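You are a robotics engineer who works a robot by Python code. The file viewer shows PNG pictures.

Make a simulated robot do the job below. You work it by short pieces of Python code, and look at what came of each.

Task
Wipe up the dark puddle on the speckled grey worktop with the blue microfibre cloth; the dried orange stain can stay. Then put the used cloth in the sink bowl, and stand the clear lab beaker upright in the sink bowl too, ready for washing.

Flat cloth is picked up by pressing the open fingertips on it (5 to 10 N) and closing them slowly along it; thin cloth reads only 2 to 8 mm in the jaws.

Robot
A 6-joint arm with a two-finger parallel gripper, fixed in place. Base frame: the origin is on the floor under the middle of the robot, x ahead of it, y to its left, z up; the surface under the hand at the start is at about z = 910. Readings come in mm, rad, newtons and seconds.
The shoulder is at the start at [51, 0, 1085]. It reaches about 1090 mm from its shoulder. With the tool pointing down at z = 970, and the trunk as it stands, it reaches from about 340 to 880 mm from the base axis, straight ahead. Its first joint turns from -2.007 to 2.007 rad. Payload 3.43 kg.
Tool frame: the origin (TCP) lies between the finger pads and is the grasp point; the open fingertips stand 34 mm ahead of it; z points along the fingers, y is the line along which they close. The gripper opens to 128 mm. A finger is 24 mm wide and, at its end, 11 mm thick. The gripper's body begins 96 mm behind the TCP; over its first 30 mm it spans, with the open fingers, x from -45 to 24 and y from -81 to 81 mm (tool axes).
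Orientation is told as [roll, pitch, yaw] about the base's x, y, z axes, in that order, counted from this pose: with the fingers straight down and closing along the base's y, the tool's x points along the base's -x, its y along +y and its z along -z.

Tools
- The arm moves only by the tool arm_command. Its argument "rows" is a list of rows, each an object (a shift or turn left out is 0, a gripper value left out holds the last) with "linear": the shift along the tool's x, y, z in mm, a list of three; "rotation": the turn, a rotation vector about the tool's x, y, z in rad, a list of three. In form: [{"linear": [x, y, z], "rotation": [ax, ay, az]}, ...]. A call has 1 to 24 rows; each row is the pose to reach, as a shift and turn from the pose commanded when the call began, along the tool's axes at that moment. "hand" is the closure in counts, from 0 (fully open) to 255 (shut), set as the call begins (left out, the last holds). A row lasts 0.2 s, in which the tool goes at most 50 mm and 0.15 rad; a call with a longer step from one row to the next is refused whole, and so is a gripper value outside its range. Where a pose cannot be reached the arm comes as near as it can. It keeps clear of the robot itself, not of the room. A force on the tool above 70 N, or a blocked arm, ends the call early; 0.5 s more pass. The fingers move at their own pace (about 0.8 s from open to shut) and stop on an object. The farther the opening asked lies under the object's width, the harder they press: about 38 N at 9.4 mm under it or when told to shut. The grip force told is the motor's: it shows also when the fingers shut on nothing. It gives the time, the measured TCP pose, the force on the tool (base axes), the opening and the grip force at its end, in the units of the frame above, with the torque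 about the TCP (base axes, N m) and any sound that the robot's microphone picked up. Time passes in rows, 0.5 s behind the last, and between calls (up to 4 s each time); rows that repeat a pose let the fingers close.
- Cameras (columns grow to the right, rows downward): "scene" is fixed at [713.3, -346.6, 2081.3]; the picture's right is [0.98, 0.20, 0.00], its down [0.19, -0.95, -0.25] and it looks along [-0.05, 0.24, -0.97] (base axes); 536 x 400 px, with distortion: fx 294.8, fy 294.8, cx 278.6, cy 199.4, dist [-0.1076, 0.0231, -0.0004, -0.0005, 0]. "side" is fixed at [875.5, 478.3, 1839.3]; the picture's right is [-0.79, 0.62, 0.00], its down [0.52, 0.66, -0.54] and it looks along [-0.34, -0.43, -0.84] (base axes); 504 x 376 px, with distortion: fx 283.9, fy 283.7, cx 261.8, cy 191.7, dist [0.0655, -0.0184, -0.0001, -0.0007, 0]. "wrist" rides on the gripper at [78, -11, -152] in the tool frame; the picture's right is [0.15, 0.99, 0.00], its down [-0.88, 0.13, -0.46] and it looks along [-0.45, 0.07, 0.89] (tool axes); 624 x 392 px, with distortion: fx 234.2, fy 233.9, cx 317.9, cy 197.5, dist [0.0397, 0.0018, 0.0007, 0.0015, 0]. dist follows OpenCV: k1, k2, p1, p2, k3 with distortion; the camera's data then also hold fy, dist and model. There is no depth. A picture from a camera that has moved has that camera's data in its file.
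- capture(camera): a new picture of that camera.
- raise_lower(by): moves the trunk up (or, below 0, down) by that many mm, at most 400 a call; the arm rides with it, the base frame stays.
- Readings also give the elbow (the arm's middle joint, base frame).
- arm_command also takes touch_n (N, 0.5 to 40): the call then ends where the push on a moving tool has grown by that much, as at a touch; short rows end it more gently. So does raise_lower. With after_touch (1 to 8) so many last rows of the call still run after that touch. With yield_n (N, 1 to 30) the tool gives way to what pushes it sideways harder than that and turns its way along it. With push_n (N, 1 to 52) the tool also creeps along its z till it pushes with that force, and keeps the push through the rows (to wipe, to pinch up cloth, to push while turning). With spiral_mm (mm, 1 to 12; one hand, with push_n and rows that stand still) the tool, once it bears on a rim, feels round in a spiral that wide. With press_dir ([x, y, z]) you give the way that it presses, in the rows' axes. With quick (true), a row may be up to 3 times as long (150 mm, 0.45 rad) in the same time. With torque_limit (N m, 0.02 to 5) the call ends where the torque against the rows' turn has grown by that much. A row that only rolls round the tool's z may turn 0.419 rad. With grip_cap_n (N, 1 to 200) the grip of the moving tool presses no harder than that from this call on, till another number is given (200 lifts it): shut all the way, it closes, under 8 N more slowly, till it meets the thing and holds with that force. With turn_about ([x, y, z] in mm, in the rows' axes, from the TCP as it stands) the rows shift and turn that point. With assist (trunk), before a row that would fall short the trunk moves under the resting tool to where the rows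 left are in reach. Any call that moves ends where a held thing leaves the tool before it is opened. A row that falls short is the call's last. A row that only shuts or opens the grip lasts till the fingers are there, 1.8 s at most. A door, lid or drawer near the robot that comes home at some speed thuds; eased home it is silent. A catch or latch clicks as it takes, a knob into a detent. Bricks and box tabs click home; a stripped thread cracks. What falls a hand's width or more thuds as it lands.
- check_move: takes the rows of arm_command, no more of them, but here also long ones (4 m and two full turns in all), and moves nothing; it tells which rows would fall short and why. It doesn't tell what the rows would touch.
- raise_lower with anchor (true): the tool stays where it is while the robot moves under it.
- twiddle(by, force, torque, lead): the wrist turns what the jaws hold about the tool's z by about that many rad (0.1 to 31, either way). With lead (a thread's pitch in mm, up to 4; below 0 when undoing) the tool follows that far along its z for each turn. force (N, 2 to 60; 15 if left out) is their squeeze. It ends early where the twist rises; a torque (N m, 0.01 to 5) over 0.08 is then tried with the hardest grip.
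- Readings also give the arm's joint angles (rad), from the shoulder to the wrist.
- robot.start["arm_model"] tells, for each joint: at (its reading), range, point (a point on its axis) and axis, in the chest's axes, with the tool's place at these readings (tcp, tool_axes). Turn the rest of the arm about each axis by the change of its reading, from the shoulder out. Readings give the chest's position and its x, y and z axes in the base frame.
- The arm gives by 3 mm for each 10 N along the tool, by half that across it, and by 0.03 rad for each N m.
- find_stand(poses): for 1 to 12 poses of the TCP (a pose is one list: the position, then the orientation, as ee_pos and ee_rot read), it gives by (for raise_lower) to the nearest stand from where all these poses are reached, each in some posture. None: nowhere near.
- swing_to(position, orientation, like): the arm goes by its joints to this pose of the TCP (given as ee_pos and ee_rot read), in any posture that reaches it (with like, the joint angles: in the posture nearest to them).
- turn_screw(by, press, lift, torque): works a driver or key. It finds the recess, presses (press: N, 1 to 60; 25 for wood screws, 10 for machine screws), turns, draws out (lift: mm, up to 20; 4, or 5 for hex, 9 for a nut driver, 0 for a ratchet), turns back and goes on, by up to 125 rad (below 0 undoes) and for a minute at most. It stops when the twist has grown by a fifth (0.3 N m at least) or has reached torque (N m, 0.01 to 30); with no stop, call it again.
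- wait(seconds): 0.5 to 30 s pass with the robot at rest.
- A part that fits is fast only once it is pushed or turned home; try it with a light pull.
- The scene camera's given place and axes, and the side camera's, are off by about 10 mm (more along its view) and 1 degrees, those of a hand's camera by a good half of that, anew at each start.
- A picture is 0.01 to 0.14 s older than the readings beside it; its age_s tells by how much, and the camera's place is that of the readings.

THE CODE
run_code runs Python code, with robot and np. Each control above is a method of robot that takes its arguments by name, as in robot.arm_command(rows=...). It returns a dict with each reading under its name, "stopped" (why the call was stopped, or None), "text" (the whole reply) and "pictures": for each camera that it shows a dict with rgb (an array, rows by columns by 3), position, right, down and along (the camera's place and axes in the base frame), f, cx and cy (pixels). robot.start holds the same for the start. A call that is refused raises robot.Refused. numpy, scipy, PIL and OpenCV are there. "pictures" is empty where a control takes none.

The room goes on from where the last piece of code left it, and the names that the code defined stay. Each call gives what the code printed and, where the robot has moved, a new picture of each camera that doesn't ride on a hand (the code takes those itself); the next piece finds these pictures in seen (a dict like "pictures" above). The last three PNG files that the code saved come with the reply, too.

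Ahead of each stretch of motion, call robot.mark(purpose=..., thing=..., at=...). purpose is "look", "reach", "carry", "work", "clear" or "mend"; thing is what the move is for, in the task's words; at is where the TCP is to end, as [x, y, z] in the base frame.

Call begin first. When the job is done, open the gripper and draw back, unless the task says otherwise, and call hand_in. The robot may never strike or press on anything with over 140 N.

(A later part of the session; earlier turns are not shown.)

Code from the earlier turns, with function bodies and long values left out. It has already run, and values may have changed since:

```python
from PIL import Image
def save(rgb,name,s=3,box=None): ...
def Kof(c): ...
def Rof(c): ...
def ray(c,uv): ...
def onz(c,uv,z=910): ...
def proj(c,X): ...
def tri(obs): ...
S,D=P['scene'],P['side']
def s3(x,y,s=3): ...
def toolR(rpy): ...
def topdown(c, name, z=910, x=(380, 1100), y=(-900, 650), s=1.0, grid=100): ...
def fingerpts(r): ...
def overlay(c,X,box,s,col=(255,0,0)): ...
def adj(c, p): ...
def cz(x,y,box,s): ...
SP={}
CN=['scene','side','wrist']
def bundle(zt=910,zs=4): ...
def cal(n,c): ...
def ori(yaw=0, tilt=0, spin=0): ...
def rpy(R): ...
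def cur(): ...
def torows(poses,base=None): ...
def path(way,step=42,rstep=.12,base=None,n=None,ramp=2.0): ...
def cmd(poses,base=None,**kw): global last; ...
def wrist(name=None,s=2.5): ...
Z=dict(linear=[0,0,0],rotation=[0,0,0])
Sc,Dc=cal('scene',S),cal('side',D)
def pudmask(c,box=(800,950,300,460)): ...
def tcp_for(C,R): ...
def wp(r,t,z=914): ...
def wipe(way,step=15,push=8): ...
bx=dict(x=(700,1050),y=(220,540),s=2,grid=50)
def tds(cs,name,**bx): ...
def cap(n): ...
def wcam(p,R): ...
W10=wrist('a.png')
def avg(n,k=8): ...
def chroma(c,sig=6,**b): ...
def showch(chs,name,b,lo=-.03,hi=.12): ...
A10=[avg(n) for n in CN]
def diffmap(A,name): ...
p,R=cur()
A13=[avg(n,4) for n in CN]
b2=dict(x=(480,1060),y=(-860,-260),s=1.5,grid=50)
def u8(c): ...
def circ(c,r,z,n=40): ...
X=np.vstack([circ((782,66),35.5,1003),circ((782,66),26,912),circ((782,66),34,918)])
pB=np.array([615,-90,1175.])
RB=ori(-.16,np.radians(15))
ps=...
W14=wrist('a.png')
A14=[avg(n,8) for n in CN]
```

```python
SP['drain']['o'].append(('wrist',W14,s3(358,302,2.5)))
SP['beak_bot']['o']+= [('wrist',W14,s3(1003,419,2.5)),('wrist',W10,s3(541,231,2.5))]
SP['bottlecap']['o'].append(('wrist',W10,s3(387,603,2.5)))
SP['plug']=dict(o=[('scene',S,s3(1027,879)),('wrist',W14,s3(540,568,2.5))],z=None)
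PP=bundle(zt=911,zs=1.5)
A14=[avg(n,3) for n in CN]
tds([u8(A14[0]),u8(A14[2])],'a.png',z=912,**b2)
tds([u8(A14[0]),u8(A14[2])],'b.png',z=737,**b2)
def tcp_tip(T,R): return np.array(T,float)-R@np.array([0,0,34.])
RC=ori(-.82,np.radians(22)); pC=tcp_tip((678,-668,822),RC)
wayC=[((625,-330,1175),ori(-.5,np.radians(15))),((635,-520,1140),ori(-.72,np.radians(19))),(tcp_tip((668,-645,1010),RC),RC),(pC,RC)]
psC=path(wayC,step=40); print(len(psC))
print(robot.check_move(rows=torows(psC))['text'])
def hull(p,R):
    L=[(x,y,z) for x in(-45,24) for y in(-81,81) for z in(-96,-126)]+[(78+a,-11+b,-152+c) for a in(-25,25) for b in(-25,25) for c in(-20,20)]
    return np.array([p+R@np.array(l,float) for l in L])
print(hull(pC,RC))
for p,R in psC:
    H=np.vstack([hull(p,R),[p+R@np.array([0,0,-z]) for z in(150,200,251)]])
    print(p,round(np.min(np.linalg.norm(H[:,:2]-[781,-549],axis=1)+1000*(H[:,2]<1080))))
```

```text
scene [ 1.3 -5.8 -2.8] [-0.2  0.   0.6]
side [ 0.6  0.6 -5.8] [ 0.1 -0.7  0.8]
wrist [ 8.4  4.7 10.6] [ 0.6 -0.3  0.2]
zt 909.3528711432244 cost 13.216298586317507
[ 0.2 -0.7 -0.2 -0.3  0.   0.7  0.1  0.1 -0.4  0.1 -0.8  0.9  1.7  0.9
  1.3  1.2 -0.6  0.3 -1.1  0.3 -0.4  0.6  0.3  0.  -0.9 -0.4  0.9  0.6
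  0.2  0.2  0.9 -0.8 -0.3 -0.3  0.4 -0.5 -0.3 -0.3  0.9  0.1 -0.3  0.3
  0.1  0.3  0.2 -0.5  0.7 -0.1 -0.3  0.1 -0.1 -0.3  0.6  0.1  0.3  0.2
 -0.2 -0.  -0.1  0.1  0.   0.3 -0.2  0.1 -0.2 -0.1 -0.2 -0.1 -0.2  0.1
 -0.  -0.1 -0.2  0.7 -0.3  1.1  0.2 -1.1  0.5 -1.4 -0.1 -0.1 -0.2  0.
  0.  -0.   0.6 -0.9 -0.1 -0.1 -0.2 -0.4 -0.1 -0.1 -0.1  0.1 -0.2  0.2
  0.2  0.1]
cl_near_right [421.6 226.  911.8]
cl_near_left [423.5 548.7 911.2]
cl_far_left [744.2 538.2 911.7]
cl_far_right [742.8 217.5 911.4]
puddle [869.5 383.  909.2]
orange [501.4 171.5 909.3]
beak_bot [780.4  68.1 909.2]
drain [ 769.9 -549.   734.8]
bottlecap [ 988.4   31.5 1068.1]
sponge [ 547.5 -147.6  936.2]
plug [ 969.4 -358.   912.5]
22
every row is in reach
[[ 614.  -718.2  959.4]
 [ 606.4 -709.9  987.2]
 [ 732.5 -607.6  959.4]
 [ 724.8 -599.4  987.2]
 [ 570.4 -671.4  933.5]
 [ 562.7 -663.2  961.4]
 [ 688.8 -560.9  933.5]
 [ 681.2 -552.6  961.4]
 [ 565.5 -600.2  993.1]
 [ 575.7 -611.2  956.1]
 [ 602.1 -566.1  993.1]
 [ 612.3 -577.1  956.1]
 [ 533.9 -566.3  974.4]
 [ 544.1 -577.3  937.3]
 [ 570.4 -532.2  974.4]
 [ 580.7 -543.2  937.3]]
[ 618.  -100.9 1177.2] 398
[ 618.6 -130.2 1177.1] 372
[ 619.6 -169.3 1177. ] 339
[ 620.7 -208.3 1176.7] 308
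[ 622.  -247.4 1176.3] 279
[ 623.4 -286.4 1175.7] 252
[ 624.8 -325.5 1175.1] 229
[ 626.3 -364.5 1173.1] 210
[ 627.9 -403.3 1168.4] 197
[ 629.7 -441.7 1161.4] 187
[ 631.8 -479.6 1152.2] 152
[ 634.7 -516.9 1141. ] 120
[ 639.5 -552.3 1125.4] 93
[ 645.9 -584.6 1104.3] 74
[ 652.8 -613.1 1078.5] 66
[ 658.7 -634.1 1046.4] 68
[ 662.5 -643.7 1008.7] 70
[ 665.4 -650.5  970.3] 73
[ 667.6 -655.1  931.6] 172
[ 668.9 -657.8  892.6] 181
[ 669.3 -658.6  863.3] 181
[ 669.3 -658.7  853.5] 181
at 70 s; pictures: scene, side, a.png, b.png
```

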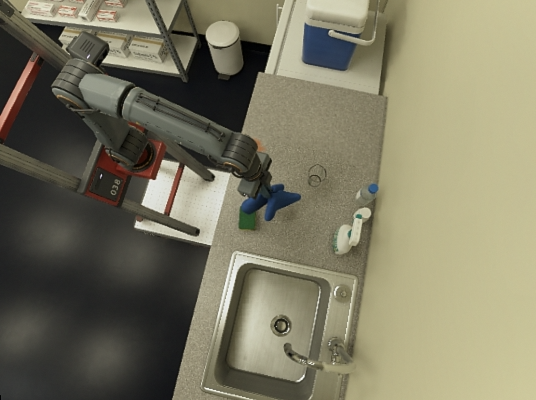

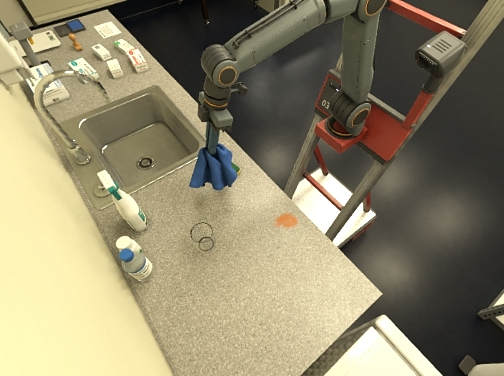

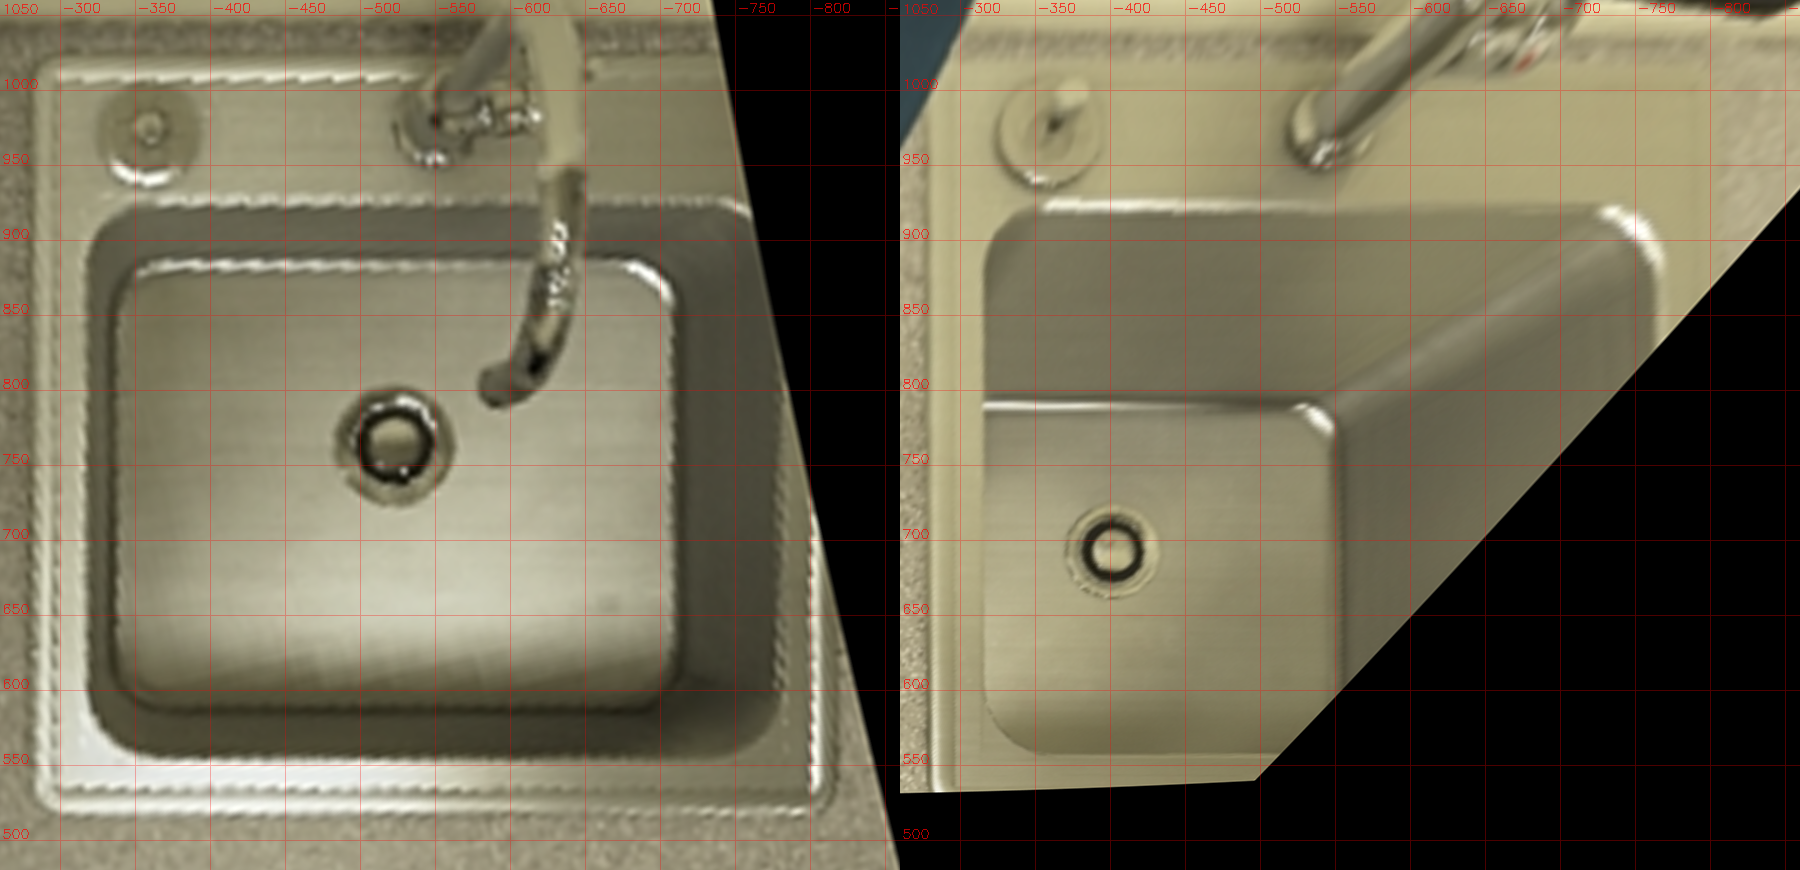

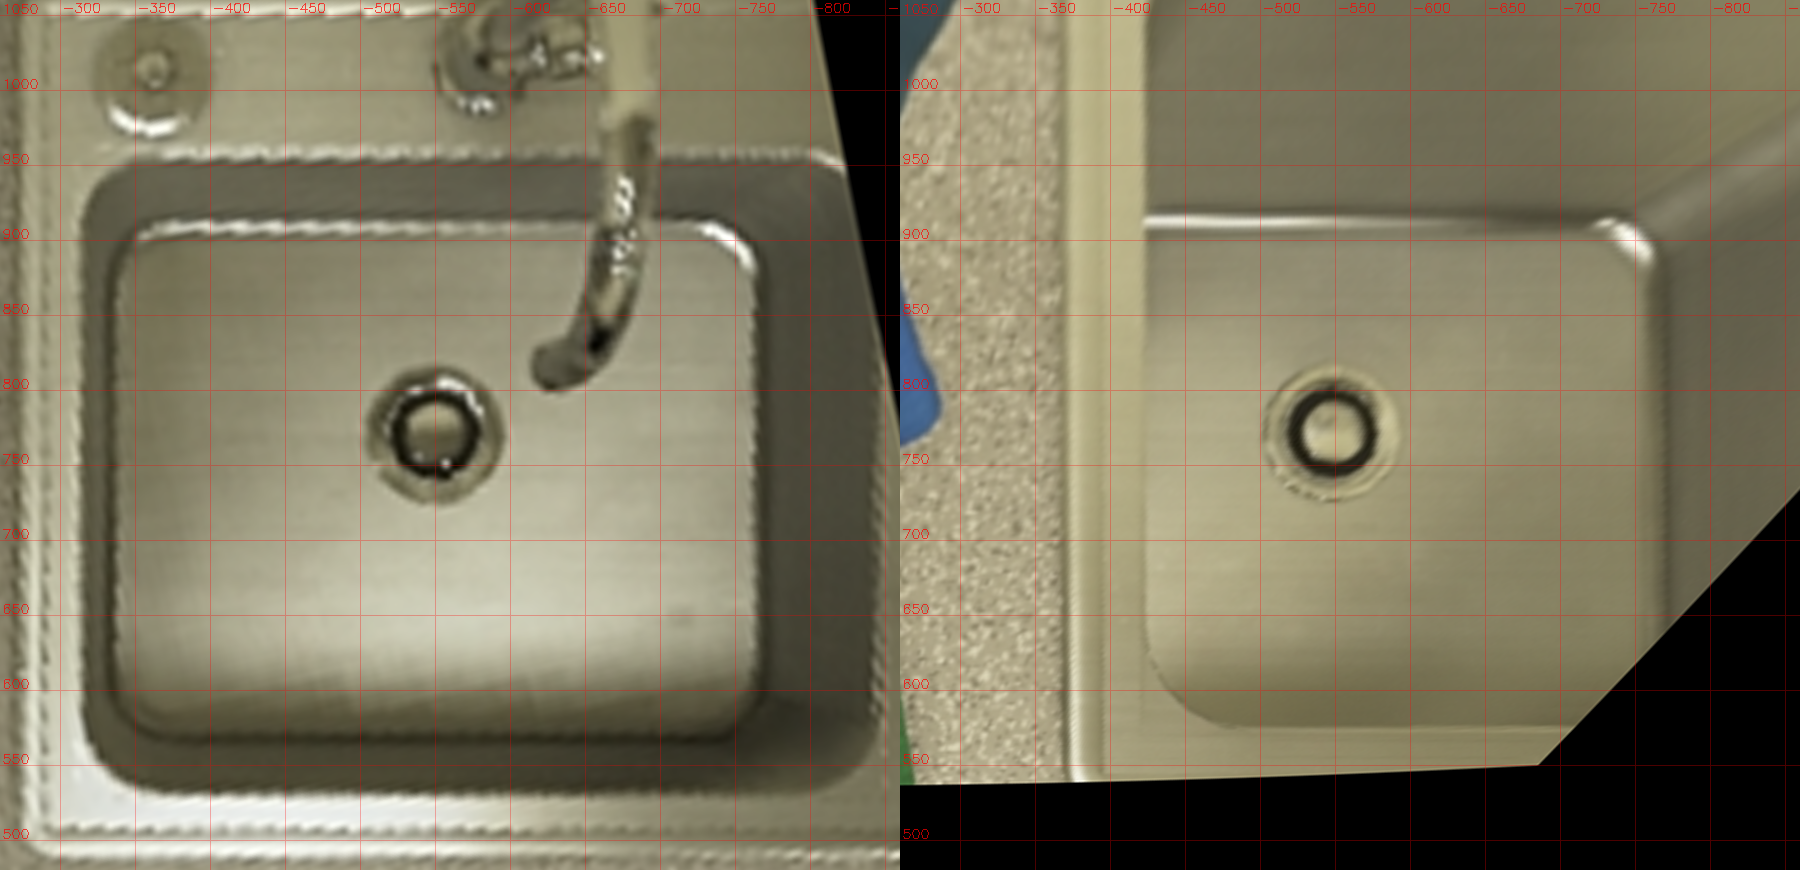

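```python
pC=tcp_tip((680,-662,825),RC)
wayC=[((622,-330,1175),ori(-.5,np.radians(15))),((628,-520,1140),ori(-.72,np.radians(19))),(tcp_tip((668,-645,1020),RC),RC),(pC,RC)]
psC=path(wayC,step=40)
robot.mark(purpose='carry',thing='used cloth',at=[float(v) for v in pC])
r=cmd(psC)
W15=wrist('a.png')
save(cap('scene')['rgb'],'b.png',5,(180,230,380,400))
save(cap('side')['rgb'],'c.png',5,(30,30,260,220))
```

```text
time_s: 74.5
ee_pos: [672.3, -654.1, 858.1]
ee_rot: [-0.003, -0.389, -0.821]
force: [-0.5, -0.5, 0.6]
wrist_torque: [-0.01, 0.03, 0.14]
opening: 8.3
grasp_force: 36.7
joint angles: [0.808, 1.169, 0.0, 0.791, -0.009, 0.792, 0.017]
elbow: [330.2, -292.9, 1209.5]
joints allow a turn about the tool's z of: [2.967, -2.967]
trunk travel left (down, up): [-600.0, 190.0]
chest position: [50.5, -0.6, 1085.7]
chest axes: [[1.0, 0.0, 0.0], [0.0, 1.0, 0.0001], [0.0, -0.0001, 1.0]]
at 75 s; pictures: scene, side, a.png, b.png, c.png
```

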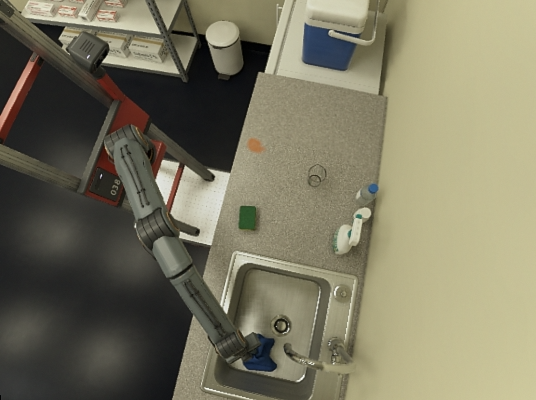

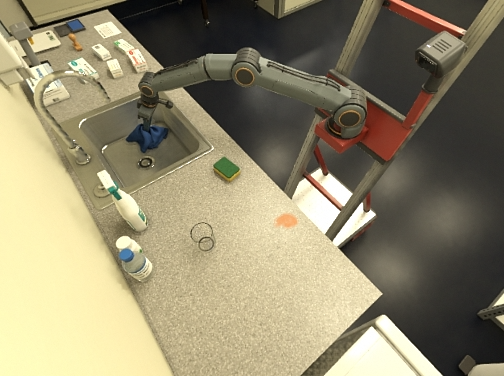

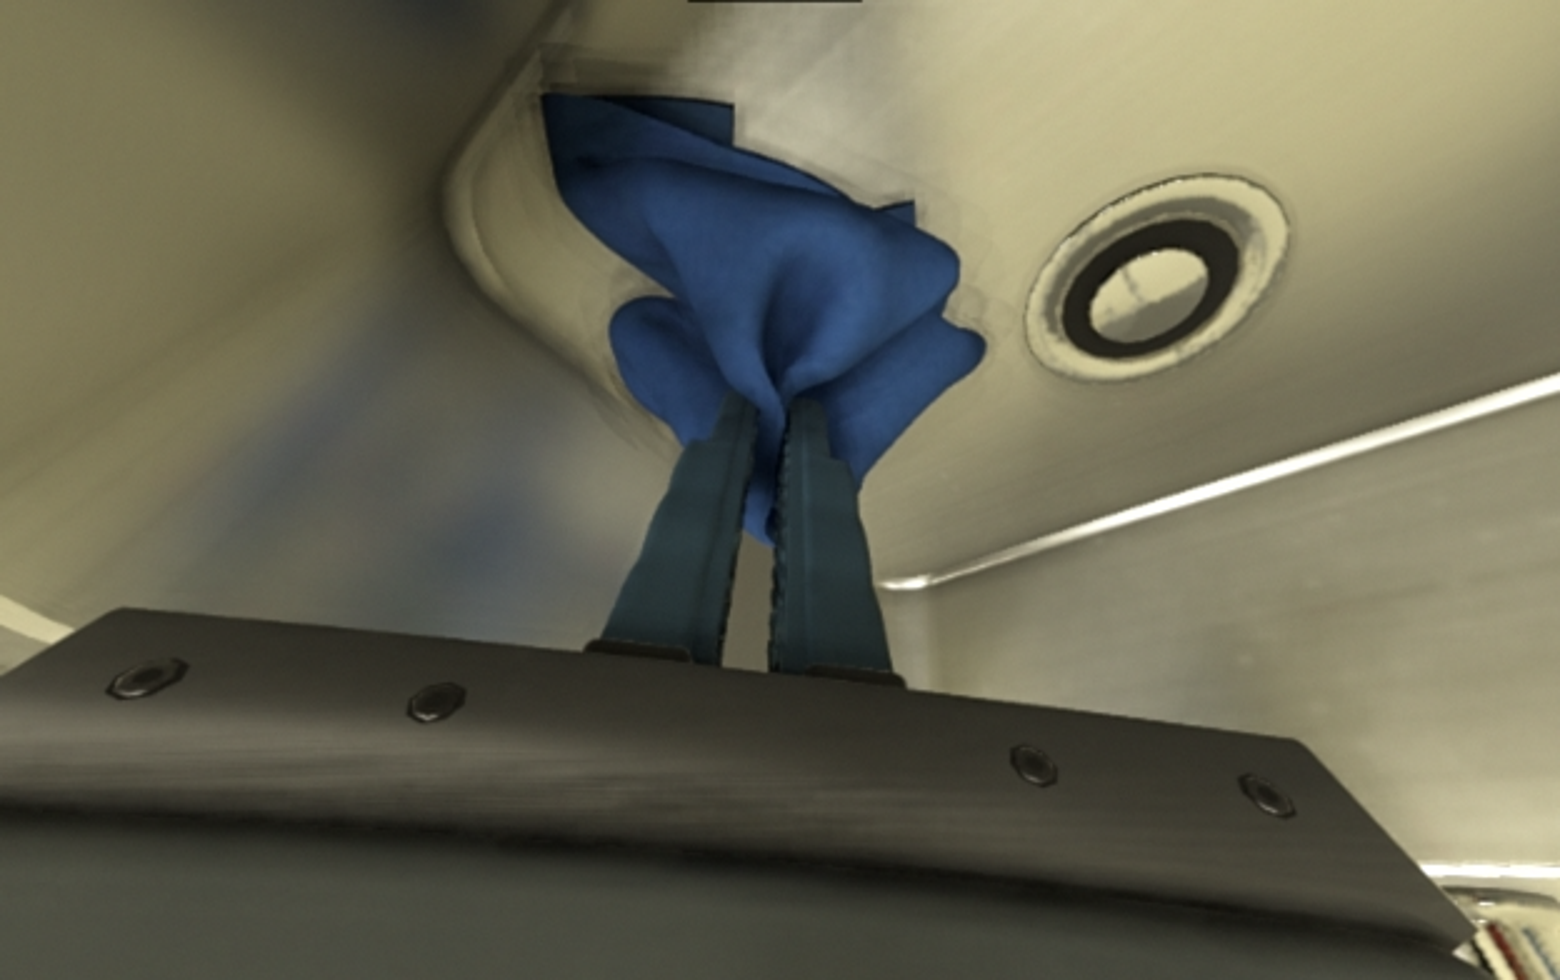

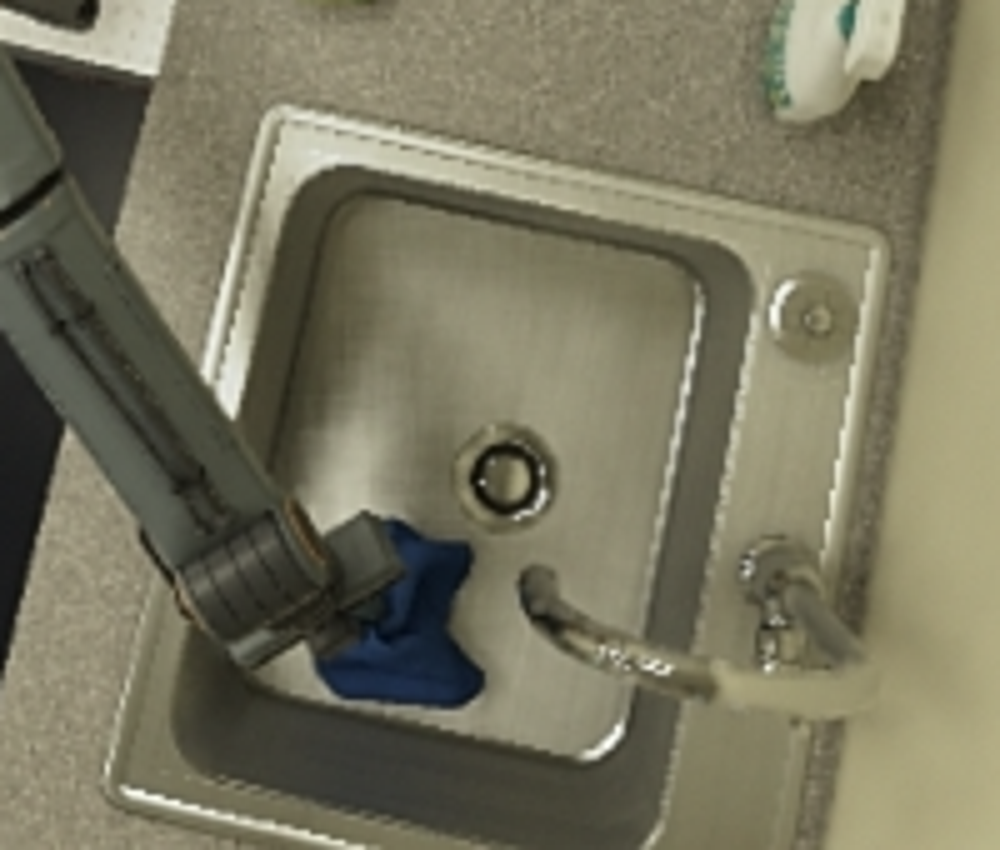

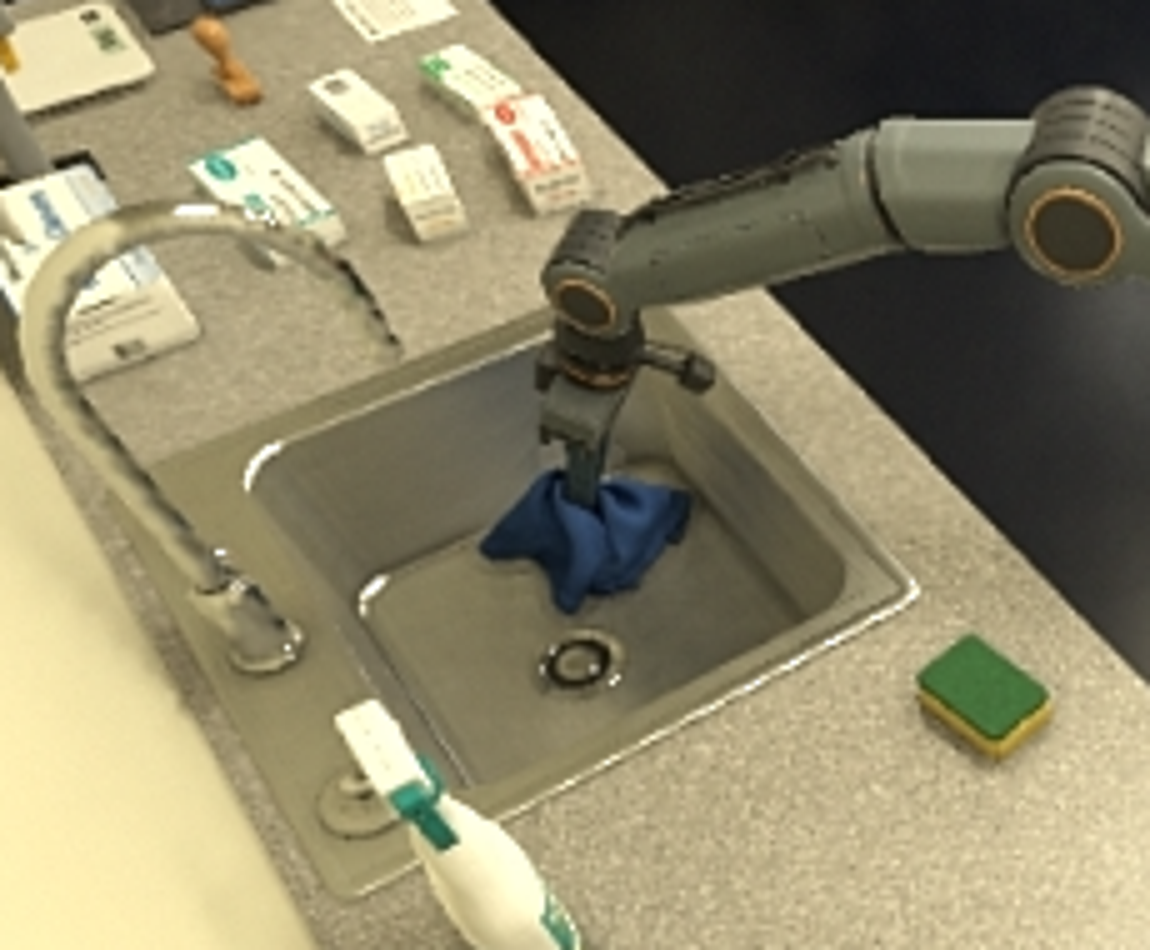

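```python
p,R=cur()
pD=np.array([632,-500,1030.]); RD=ori(-.68,np.radians(10))
robot.mark(purpose='clear',thing='used cloth',at=[float(v) for v in pD])
ps=[(p,R)]*3+path([((655,-630,930),RC),((638,-580,1000),ori(-.76,np.radians(17))),(pD,RD)],step=40)
r=cmd(ps,hand=36)
W16=wrist('a.png')
save(cap('scene')['rgb'],'b.png',5,(180,230,380,400))
# beaker rim fit from two wrist views
def fitrim(cs,x0):
    from scipy.ndimage import map_coordinates,gaussian_filter
    from scipy.optimize import minimize
    G=[]
    for c in cs:
        g=c['rgb'].astype(float).mean(2); G.append(gaussian_filter(g,.7)/gaussian_filter(g,4))
    def f(x):
        X=circ(x[:2],x[2],x[3],120); X=X[(X[:,1]-x[1])<x[2]*.85]
        return sum(map_coordinates(g,proj(c,X)[:,::-1].T,order=1).mean() for c,g in zip(cs,G))
    best=min((minimize(f,np.array(x0)+np.random.randn(4)*[2,2,1,3],method='Nelder-Mead') for _ in range(15)),key=lambda s:s.fun)
    return best.x
cs=[cal('wrist',W10),cal('wrist',W14),cal('scene',S),cal('side',D)]
print(fitrim(cs,[781,68,34.5,1003]),fitrim(cs[:2],[781,68,34.5,1003]))
print('spout',tri([(cs[0],cz(697,710,(145,55),9)),(cs[1],s3(1096,496,2.5))]))
```

```text
time_s: 78.3
ee_pos: [631.5, -499.6, 1030.1]
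ee_rot: [0.0, -0.177, -0.674]
force: [-0.5, -1.0, -0.4]
wrist_torque: [0.0, 0.0, -0.02]
opening: 109.6
grasp_force: 0.0
joint angles: [0.712, 0.73, 0.0, 1.162, 0.007, 1.073, -0.04]
elbow: [287.1, -203.0, 1370.4]
joints allow a turn about the tool's z of: [2.967, -2.967]
trunk travel left (down, up): [-600.0, 190.0]
chest position: [50.6, -0.7, 1085.6]
chest axes: [[1.0, -0.0001, -0.0001], [0.0001, 1.0, 0.0002], [0.0001, -0.0002, 1.0]]
[ 783.3   68.    34.2 1002.2] [ 784.2   67.9   34.5 1001.3]
spout (array([ 779.8,  106.6, 1001. ]), [1.2, 1.2])
at 78 s; pictures: scene, side, a.png, b.png
```

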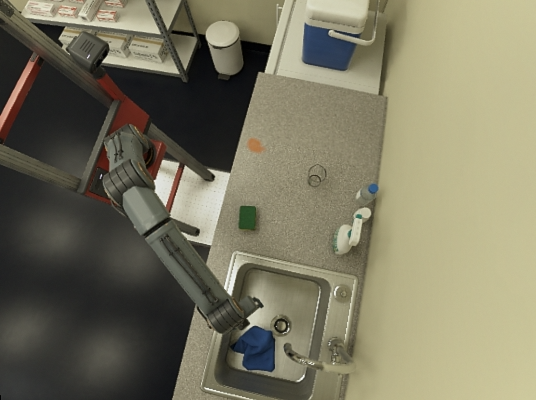

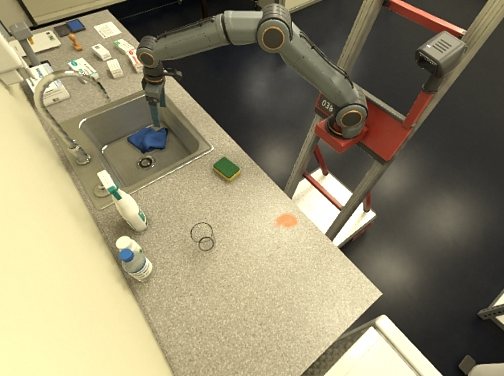

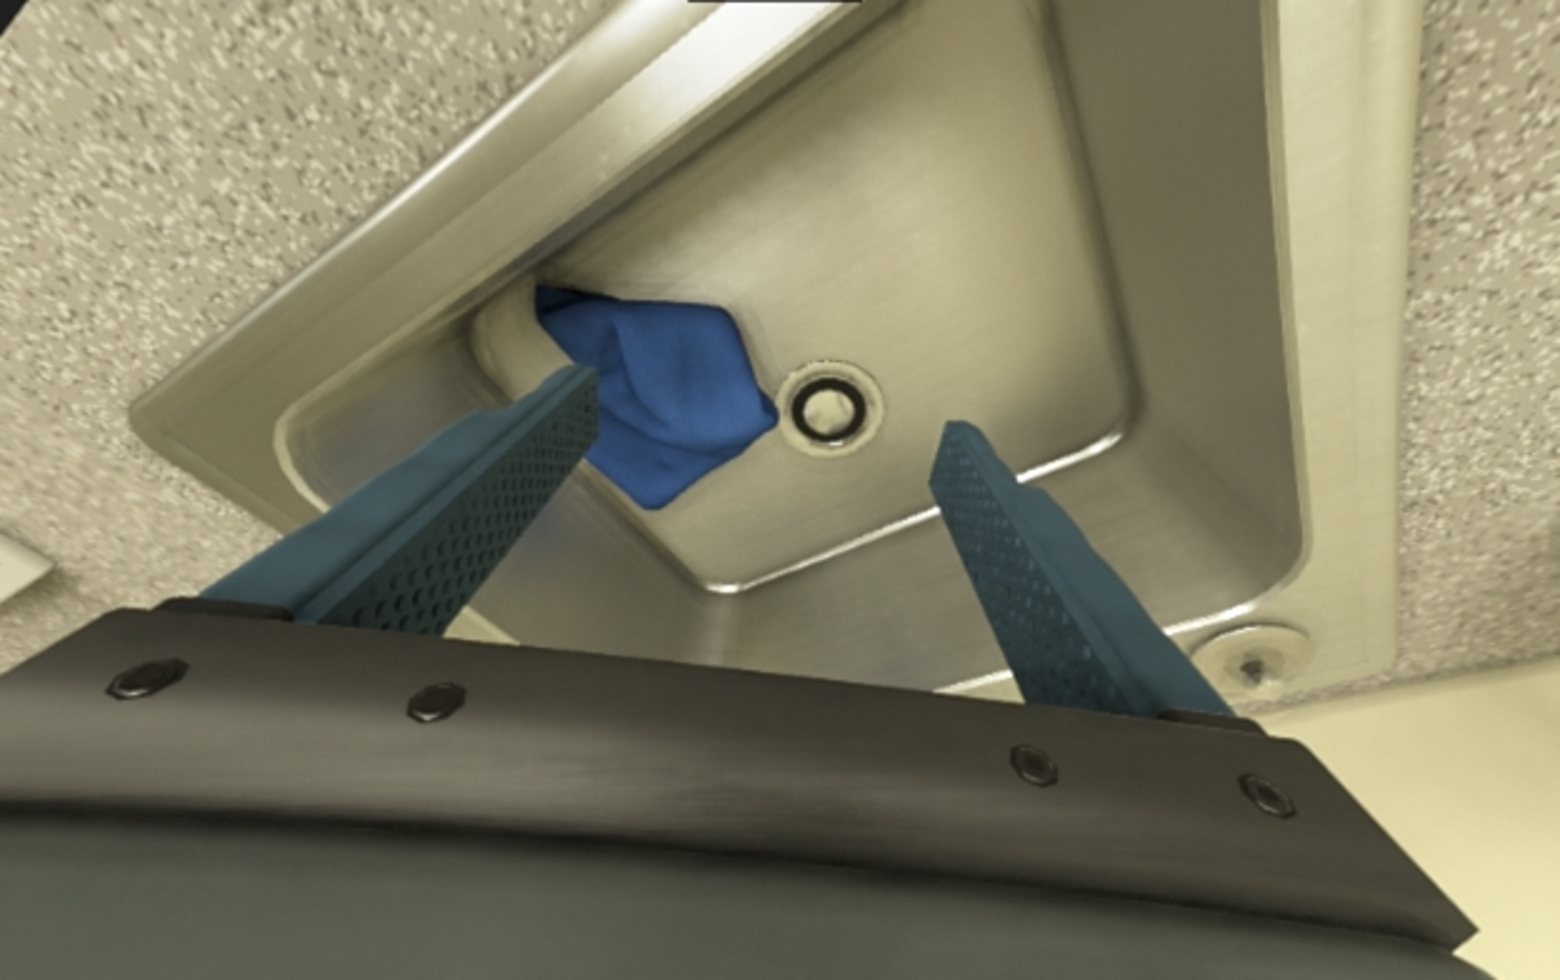

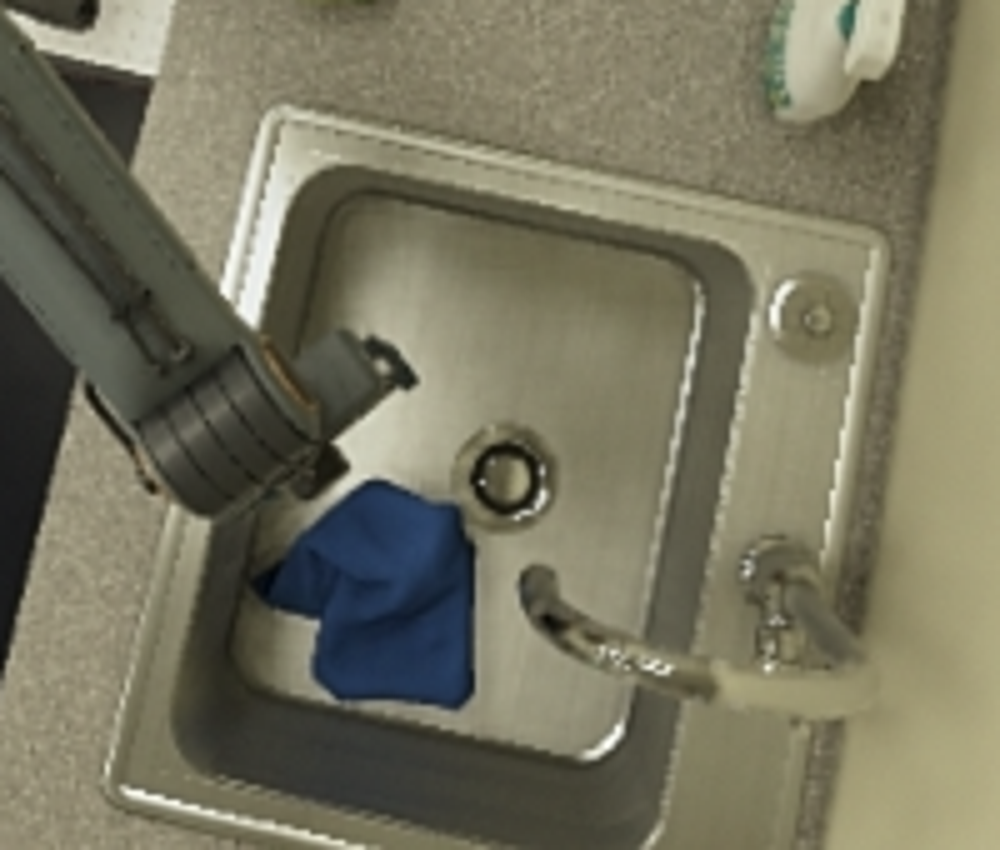

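```python
RE=ori(-.6,0)
robot.mark(purpose='reach',thing='clear lab beaker',at=[783,68,982])
ps=path([((680,-230,1070),ori(-.63,np.radians(4))),((755,10,1085),RE),((783,68,1060),RE)],step=44)
r=cmd(ps)
W17=wrist('a.png')
c=cal('wrist',W17)
b=fitrim([c,cs[0],cs[1]],[783,68,34.3,1002]); print(b)
from scipy.ndimage import map_coordinates
X=np.vstack([circ((783,68),34.3,1002),circ((783,68),25,912)])
Image.fromarray(overlay(c,X,(220,70,400,230),6)).save('b.png')
```

```text
time_s: 81.9
ee_pos: [784.2, 66.7, 1061.2]
ee_rot: [0.004, -0.002, -0.604]
force: [-0.1, 0.7, 0.0]
wrist_torque: [-0.01, -0.03, 0.01]
opening: 109.6
grasp_force: 0.1
joint angles: [-0.091, 0.749, 0.0, 1.044, 0.002, 1.346, 0.695]
elbow: [364.5, 31.1, 1363.2]
joints allow a turn about the tool's z of: [2.269, -3.665]
trunk travel left (down, up): [-600.0, 190.0]
chest position: [50.5, -0.5, 1085.7]
chest axes: [[1.0, 0.0, 0.0], [0.0, 1.0, 0.0], [0.0, 0.0, 1.0]]
[ 783.1   67.    34.1 1002.4]
at 82 s; pictures: scene, side, a.png, b.png
```

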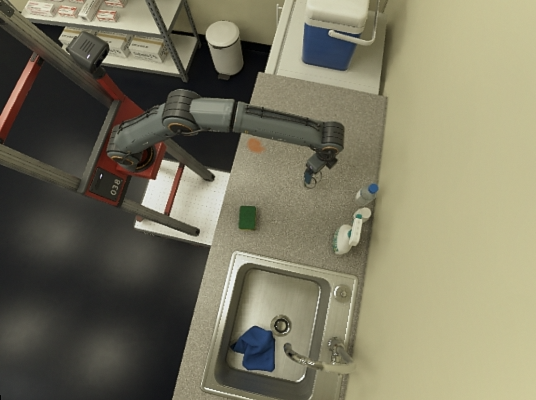

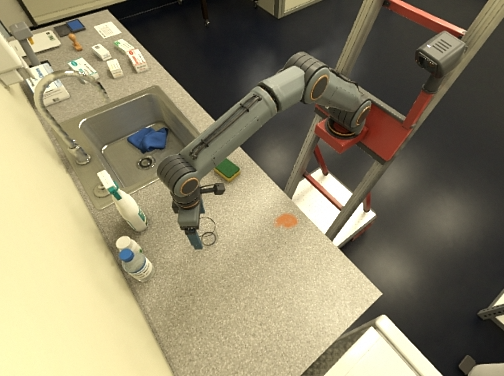

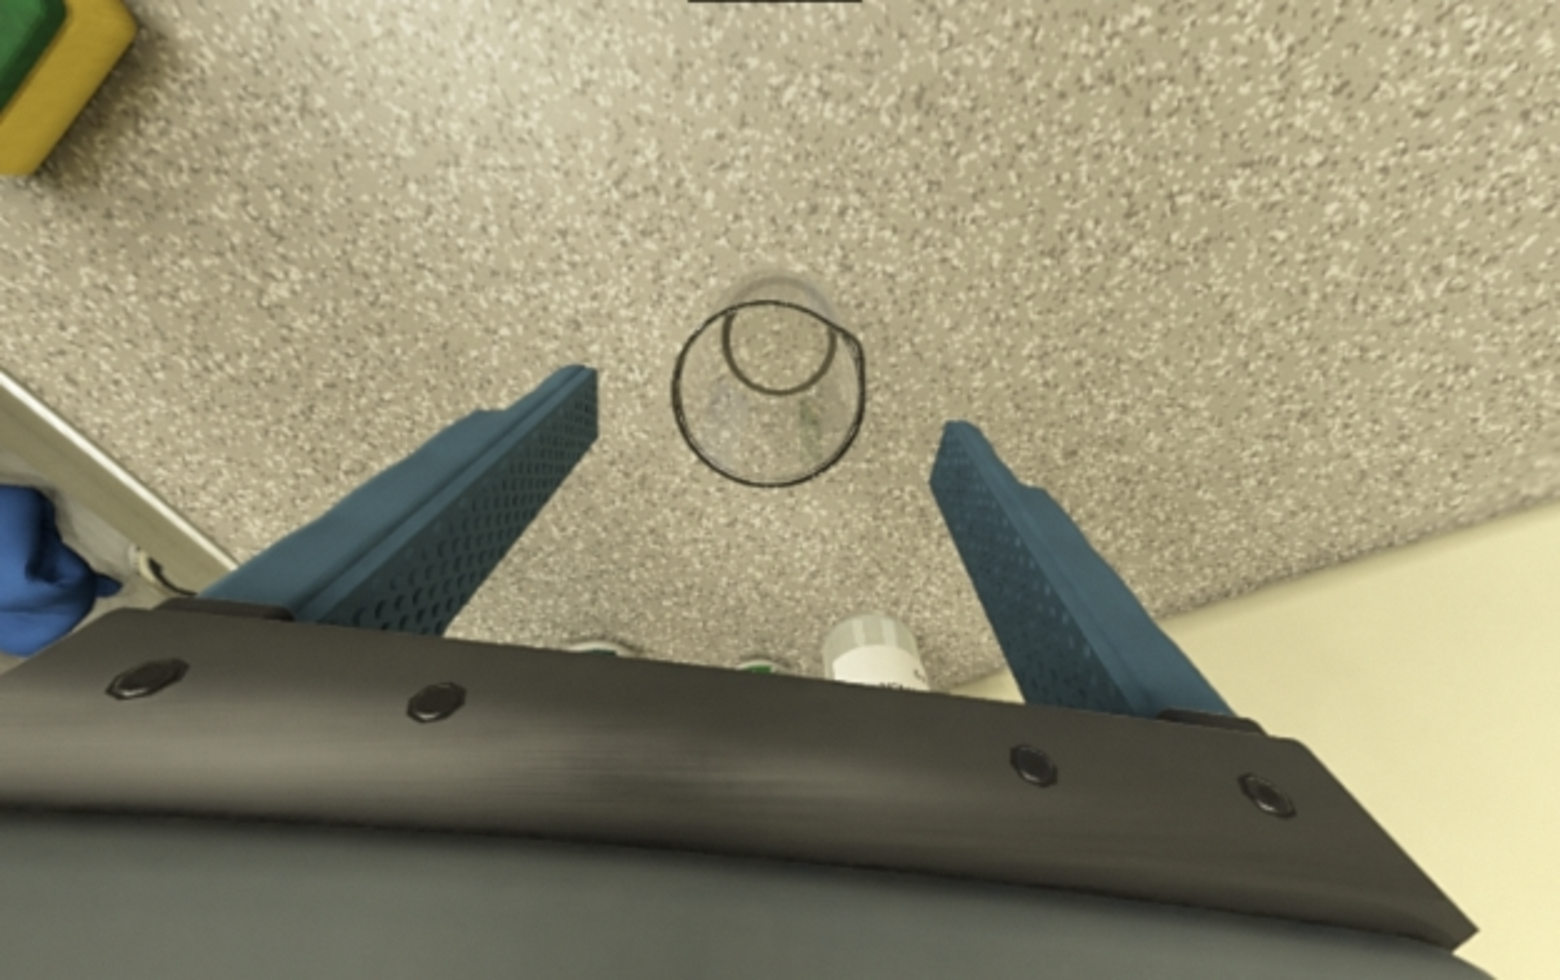

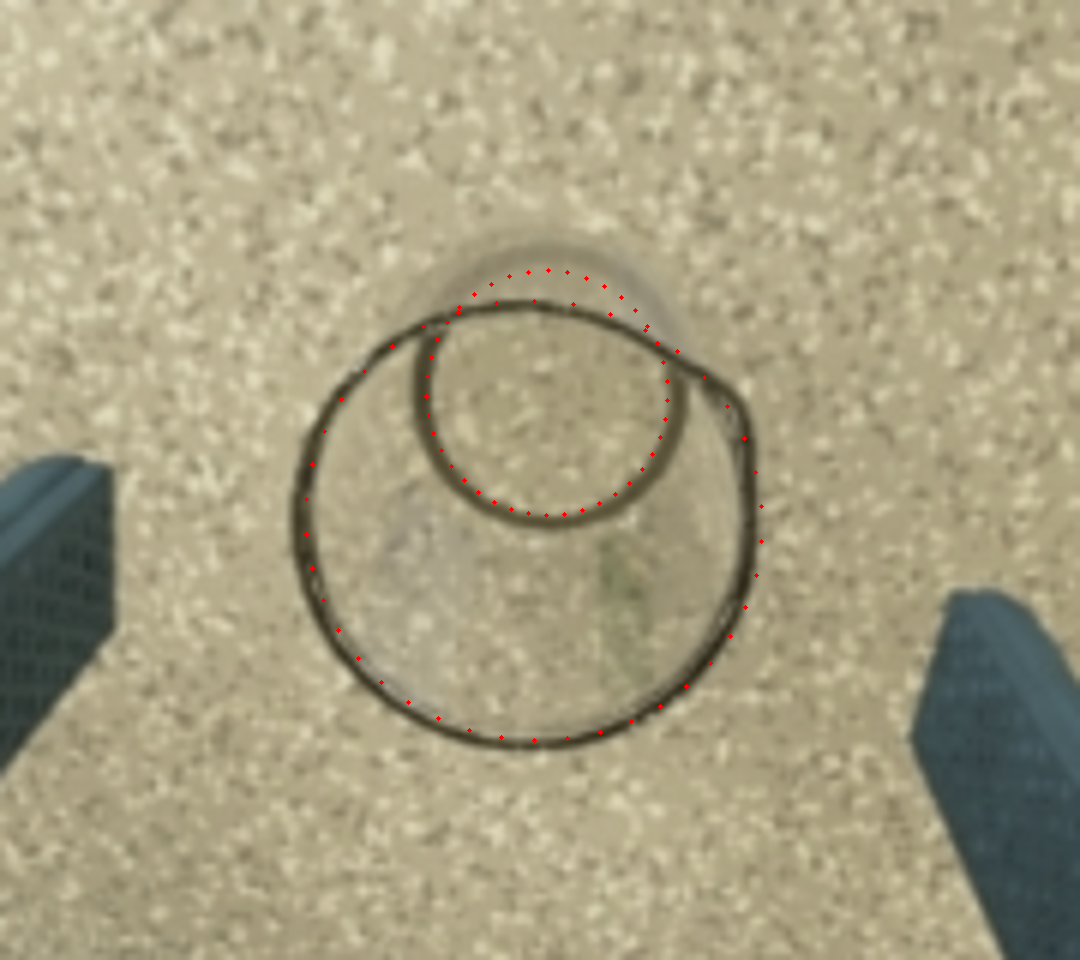

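```python
robot.mark(purpose='reach',thing='clear lab beaker',at=[783,67,982])
r=cmd(path([((783,67,982),RE)],step=28))
W18=wrist('a.png')
if r['stopped'] is None and np.linalg.norm(r['force'])<3:
    r=robot.arm_command(rows=[Z]*4,hand=255,grip_cap_n=15); last=r; print(r['text'])
W19=wrist('b.png')
```

```text
time_s: 83.7
ee_pos: [785.2, 69.0, 1033.5]
ee_rot: [-0.087, -0.008, -0.604]
force: [0.8, -0.9, 3.9]
wrist_torque: [-0.22, 0.2, -0.01]
opening: 109.7
grasp_force: 0.0
joint angles: [-0.119, 0.813, 0.0, 0.998, -0.072, 1.384, 0.737]
elbow: [383.3, 39.4, 1345.1]
joints allow a turn about the tool's z of: [2.269, -3.665]
trunk travel left (down, up): [-601.0, 189.0]
chest position: [50.4, -0.4, 1085.4]
chest axes: [[1.0, -0.0007, 0.0001], [0.0007, 1.0, -0.0001], [-0.0001, 0.0001, 1.0]]
stops so far: 1, the hardest at 76 N
stopped in row 5: the force on the tool passed its limit at 76 N (the readings are from after the stop); the commanded pose is now the measured one
at 84 s; hardest force stop 76 N; pictures: scene, side, a.png, b.png
```

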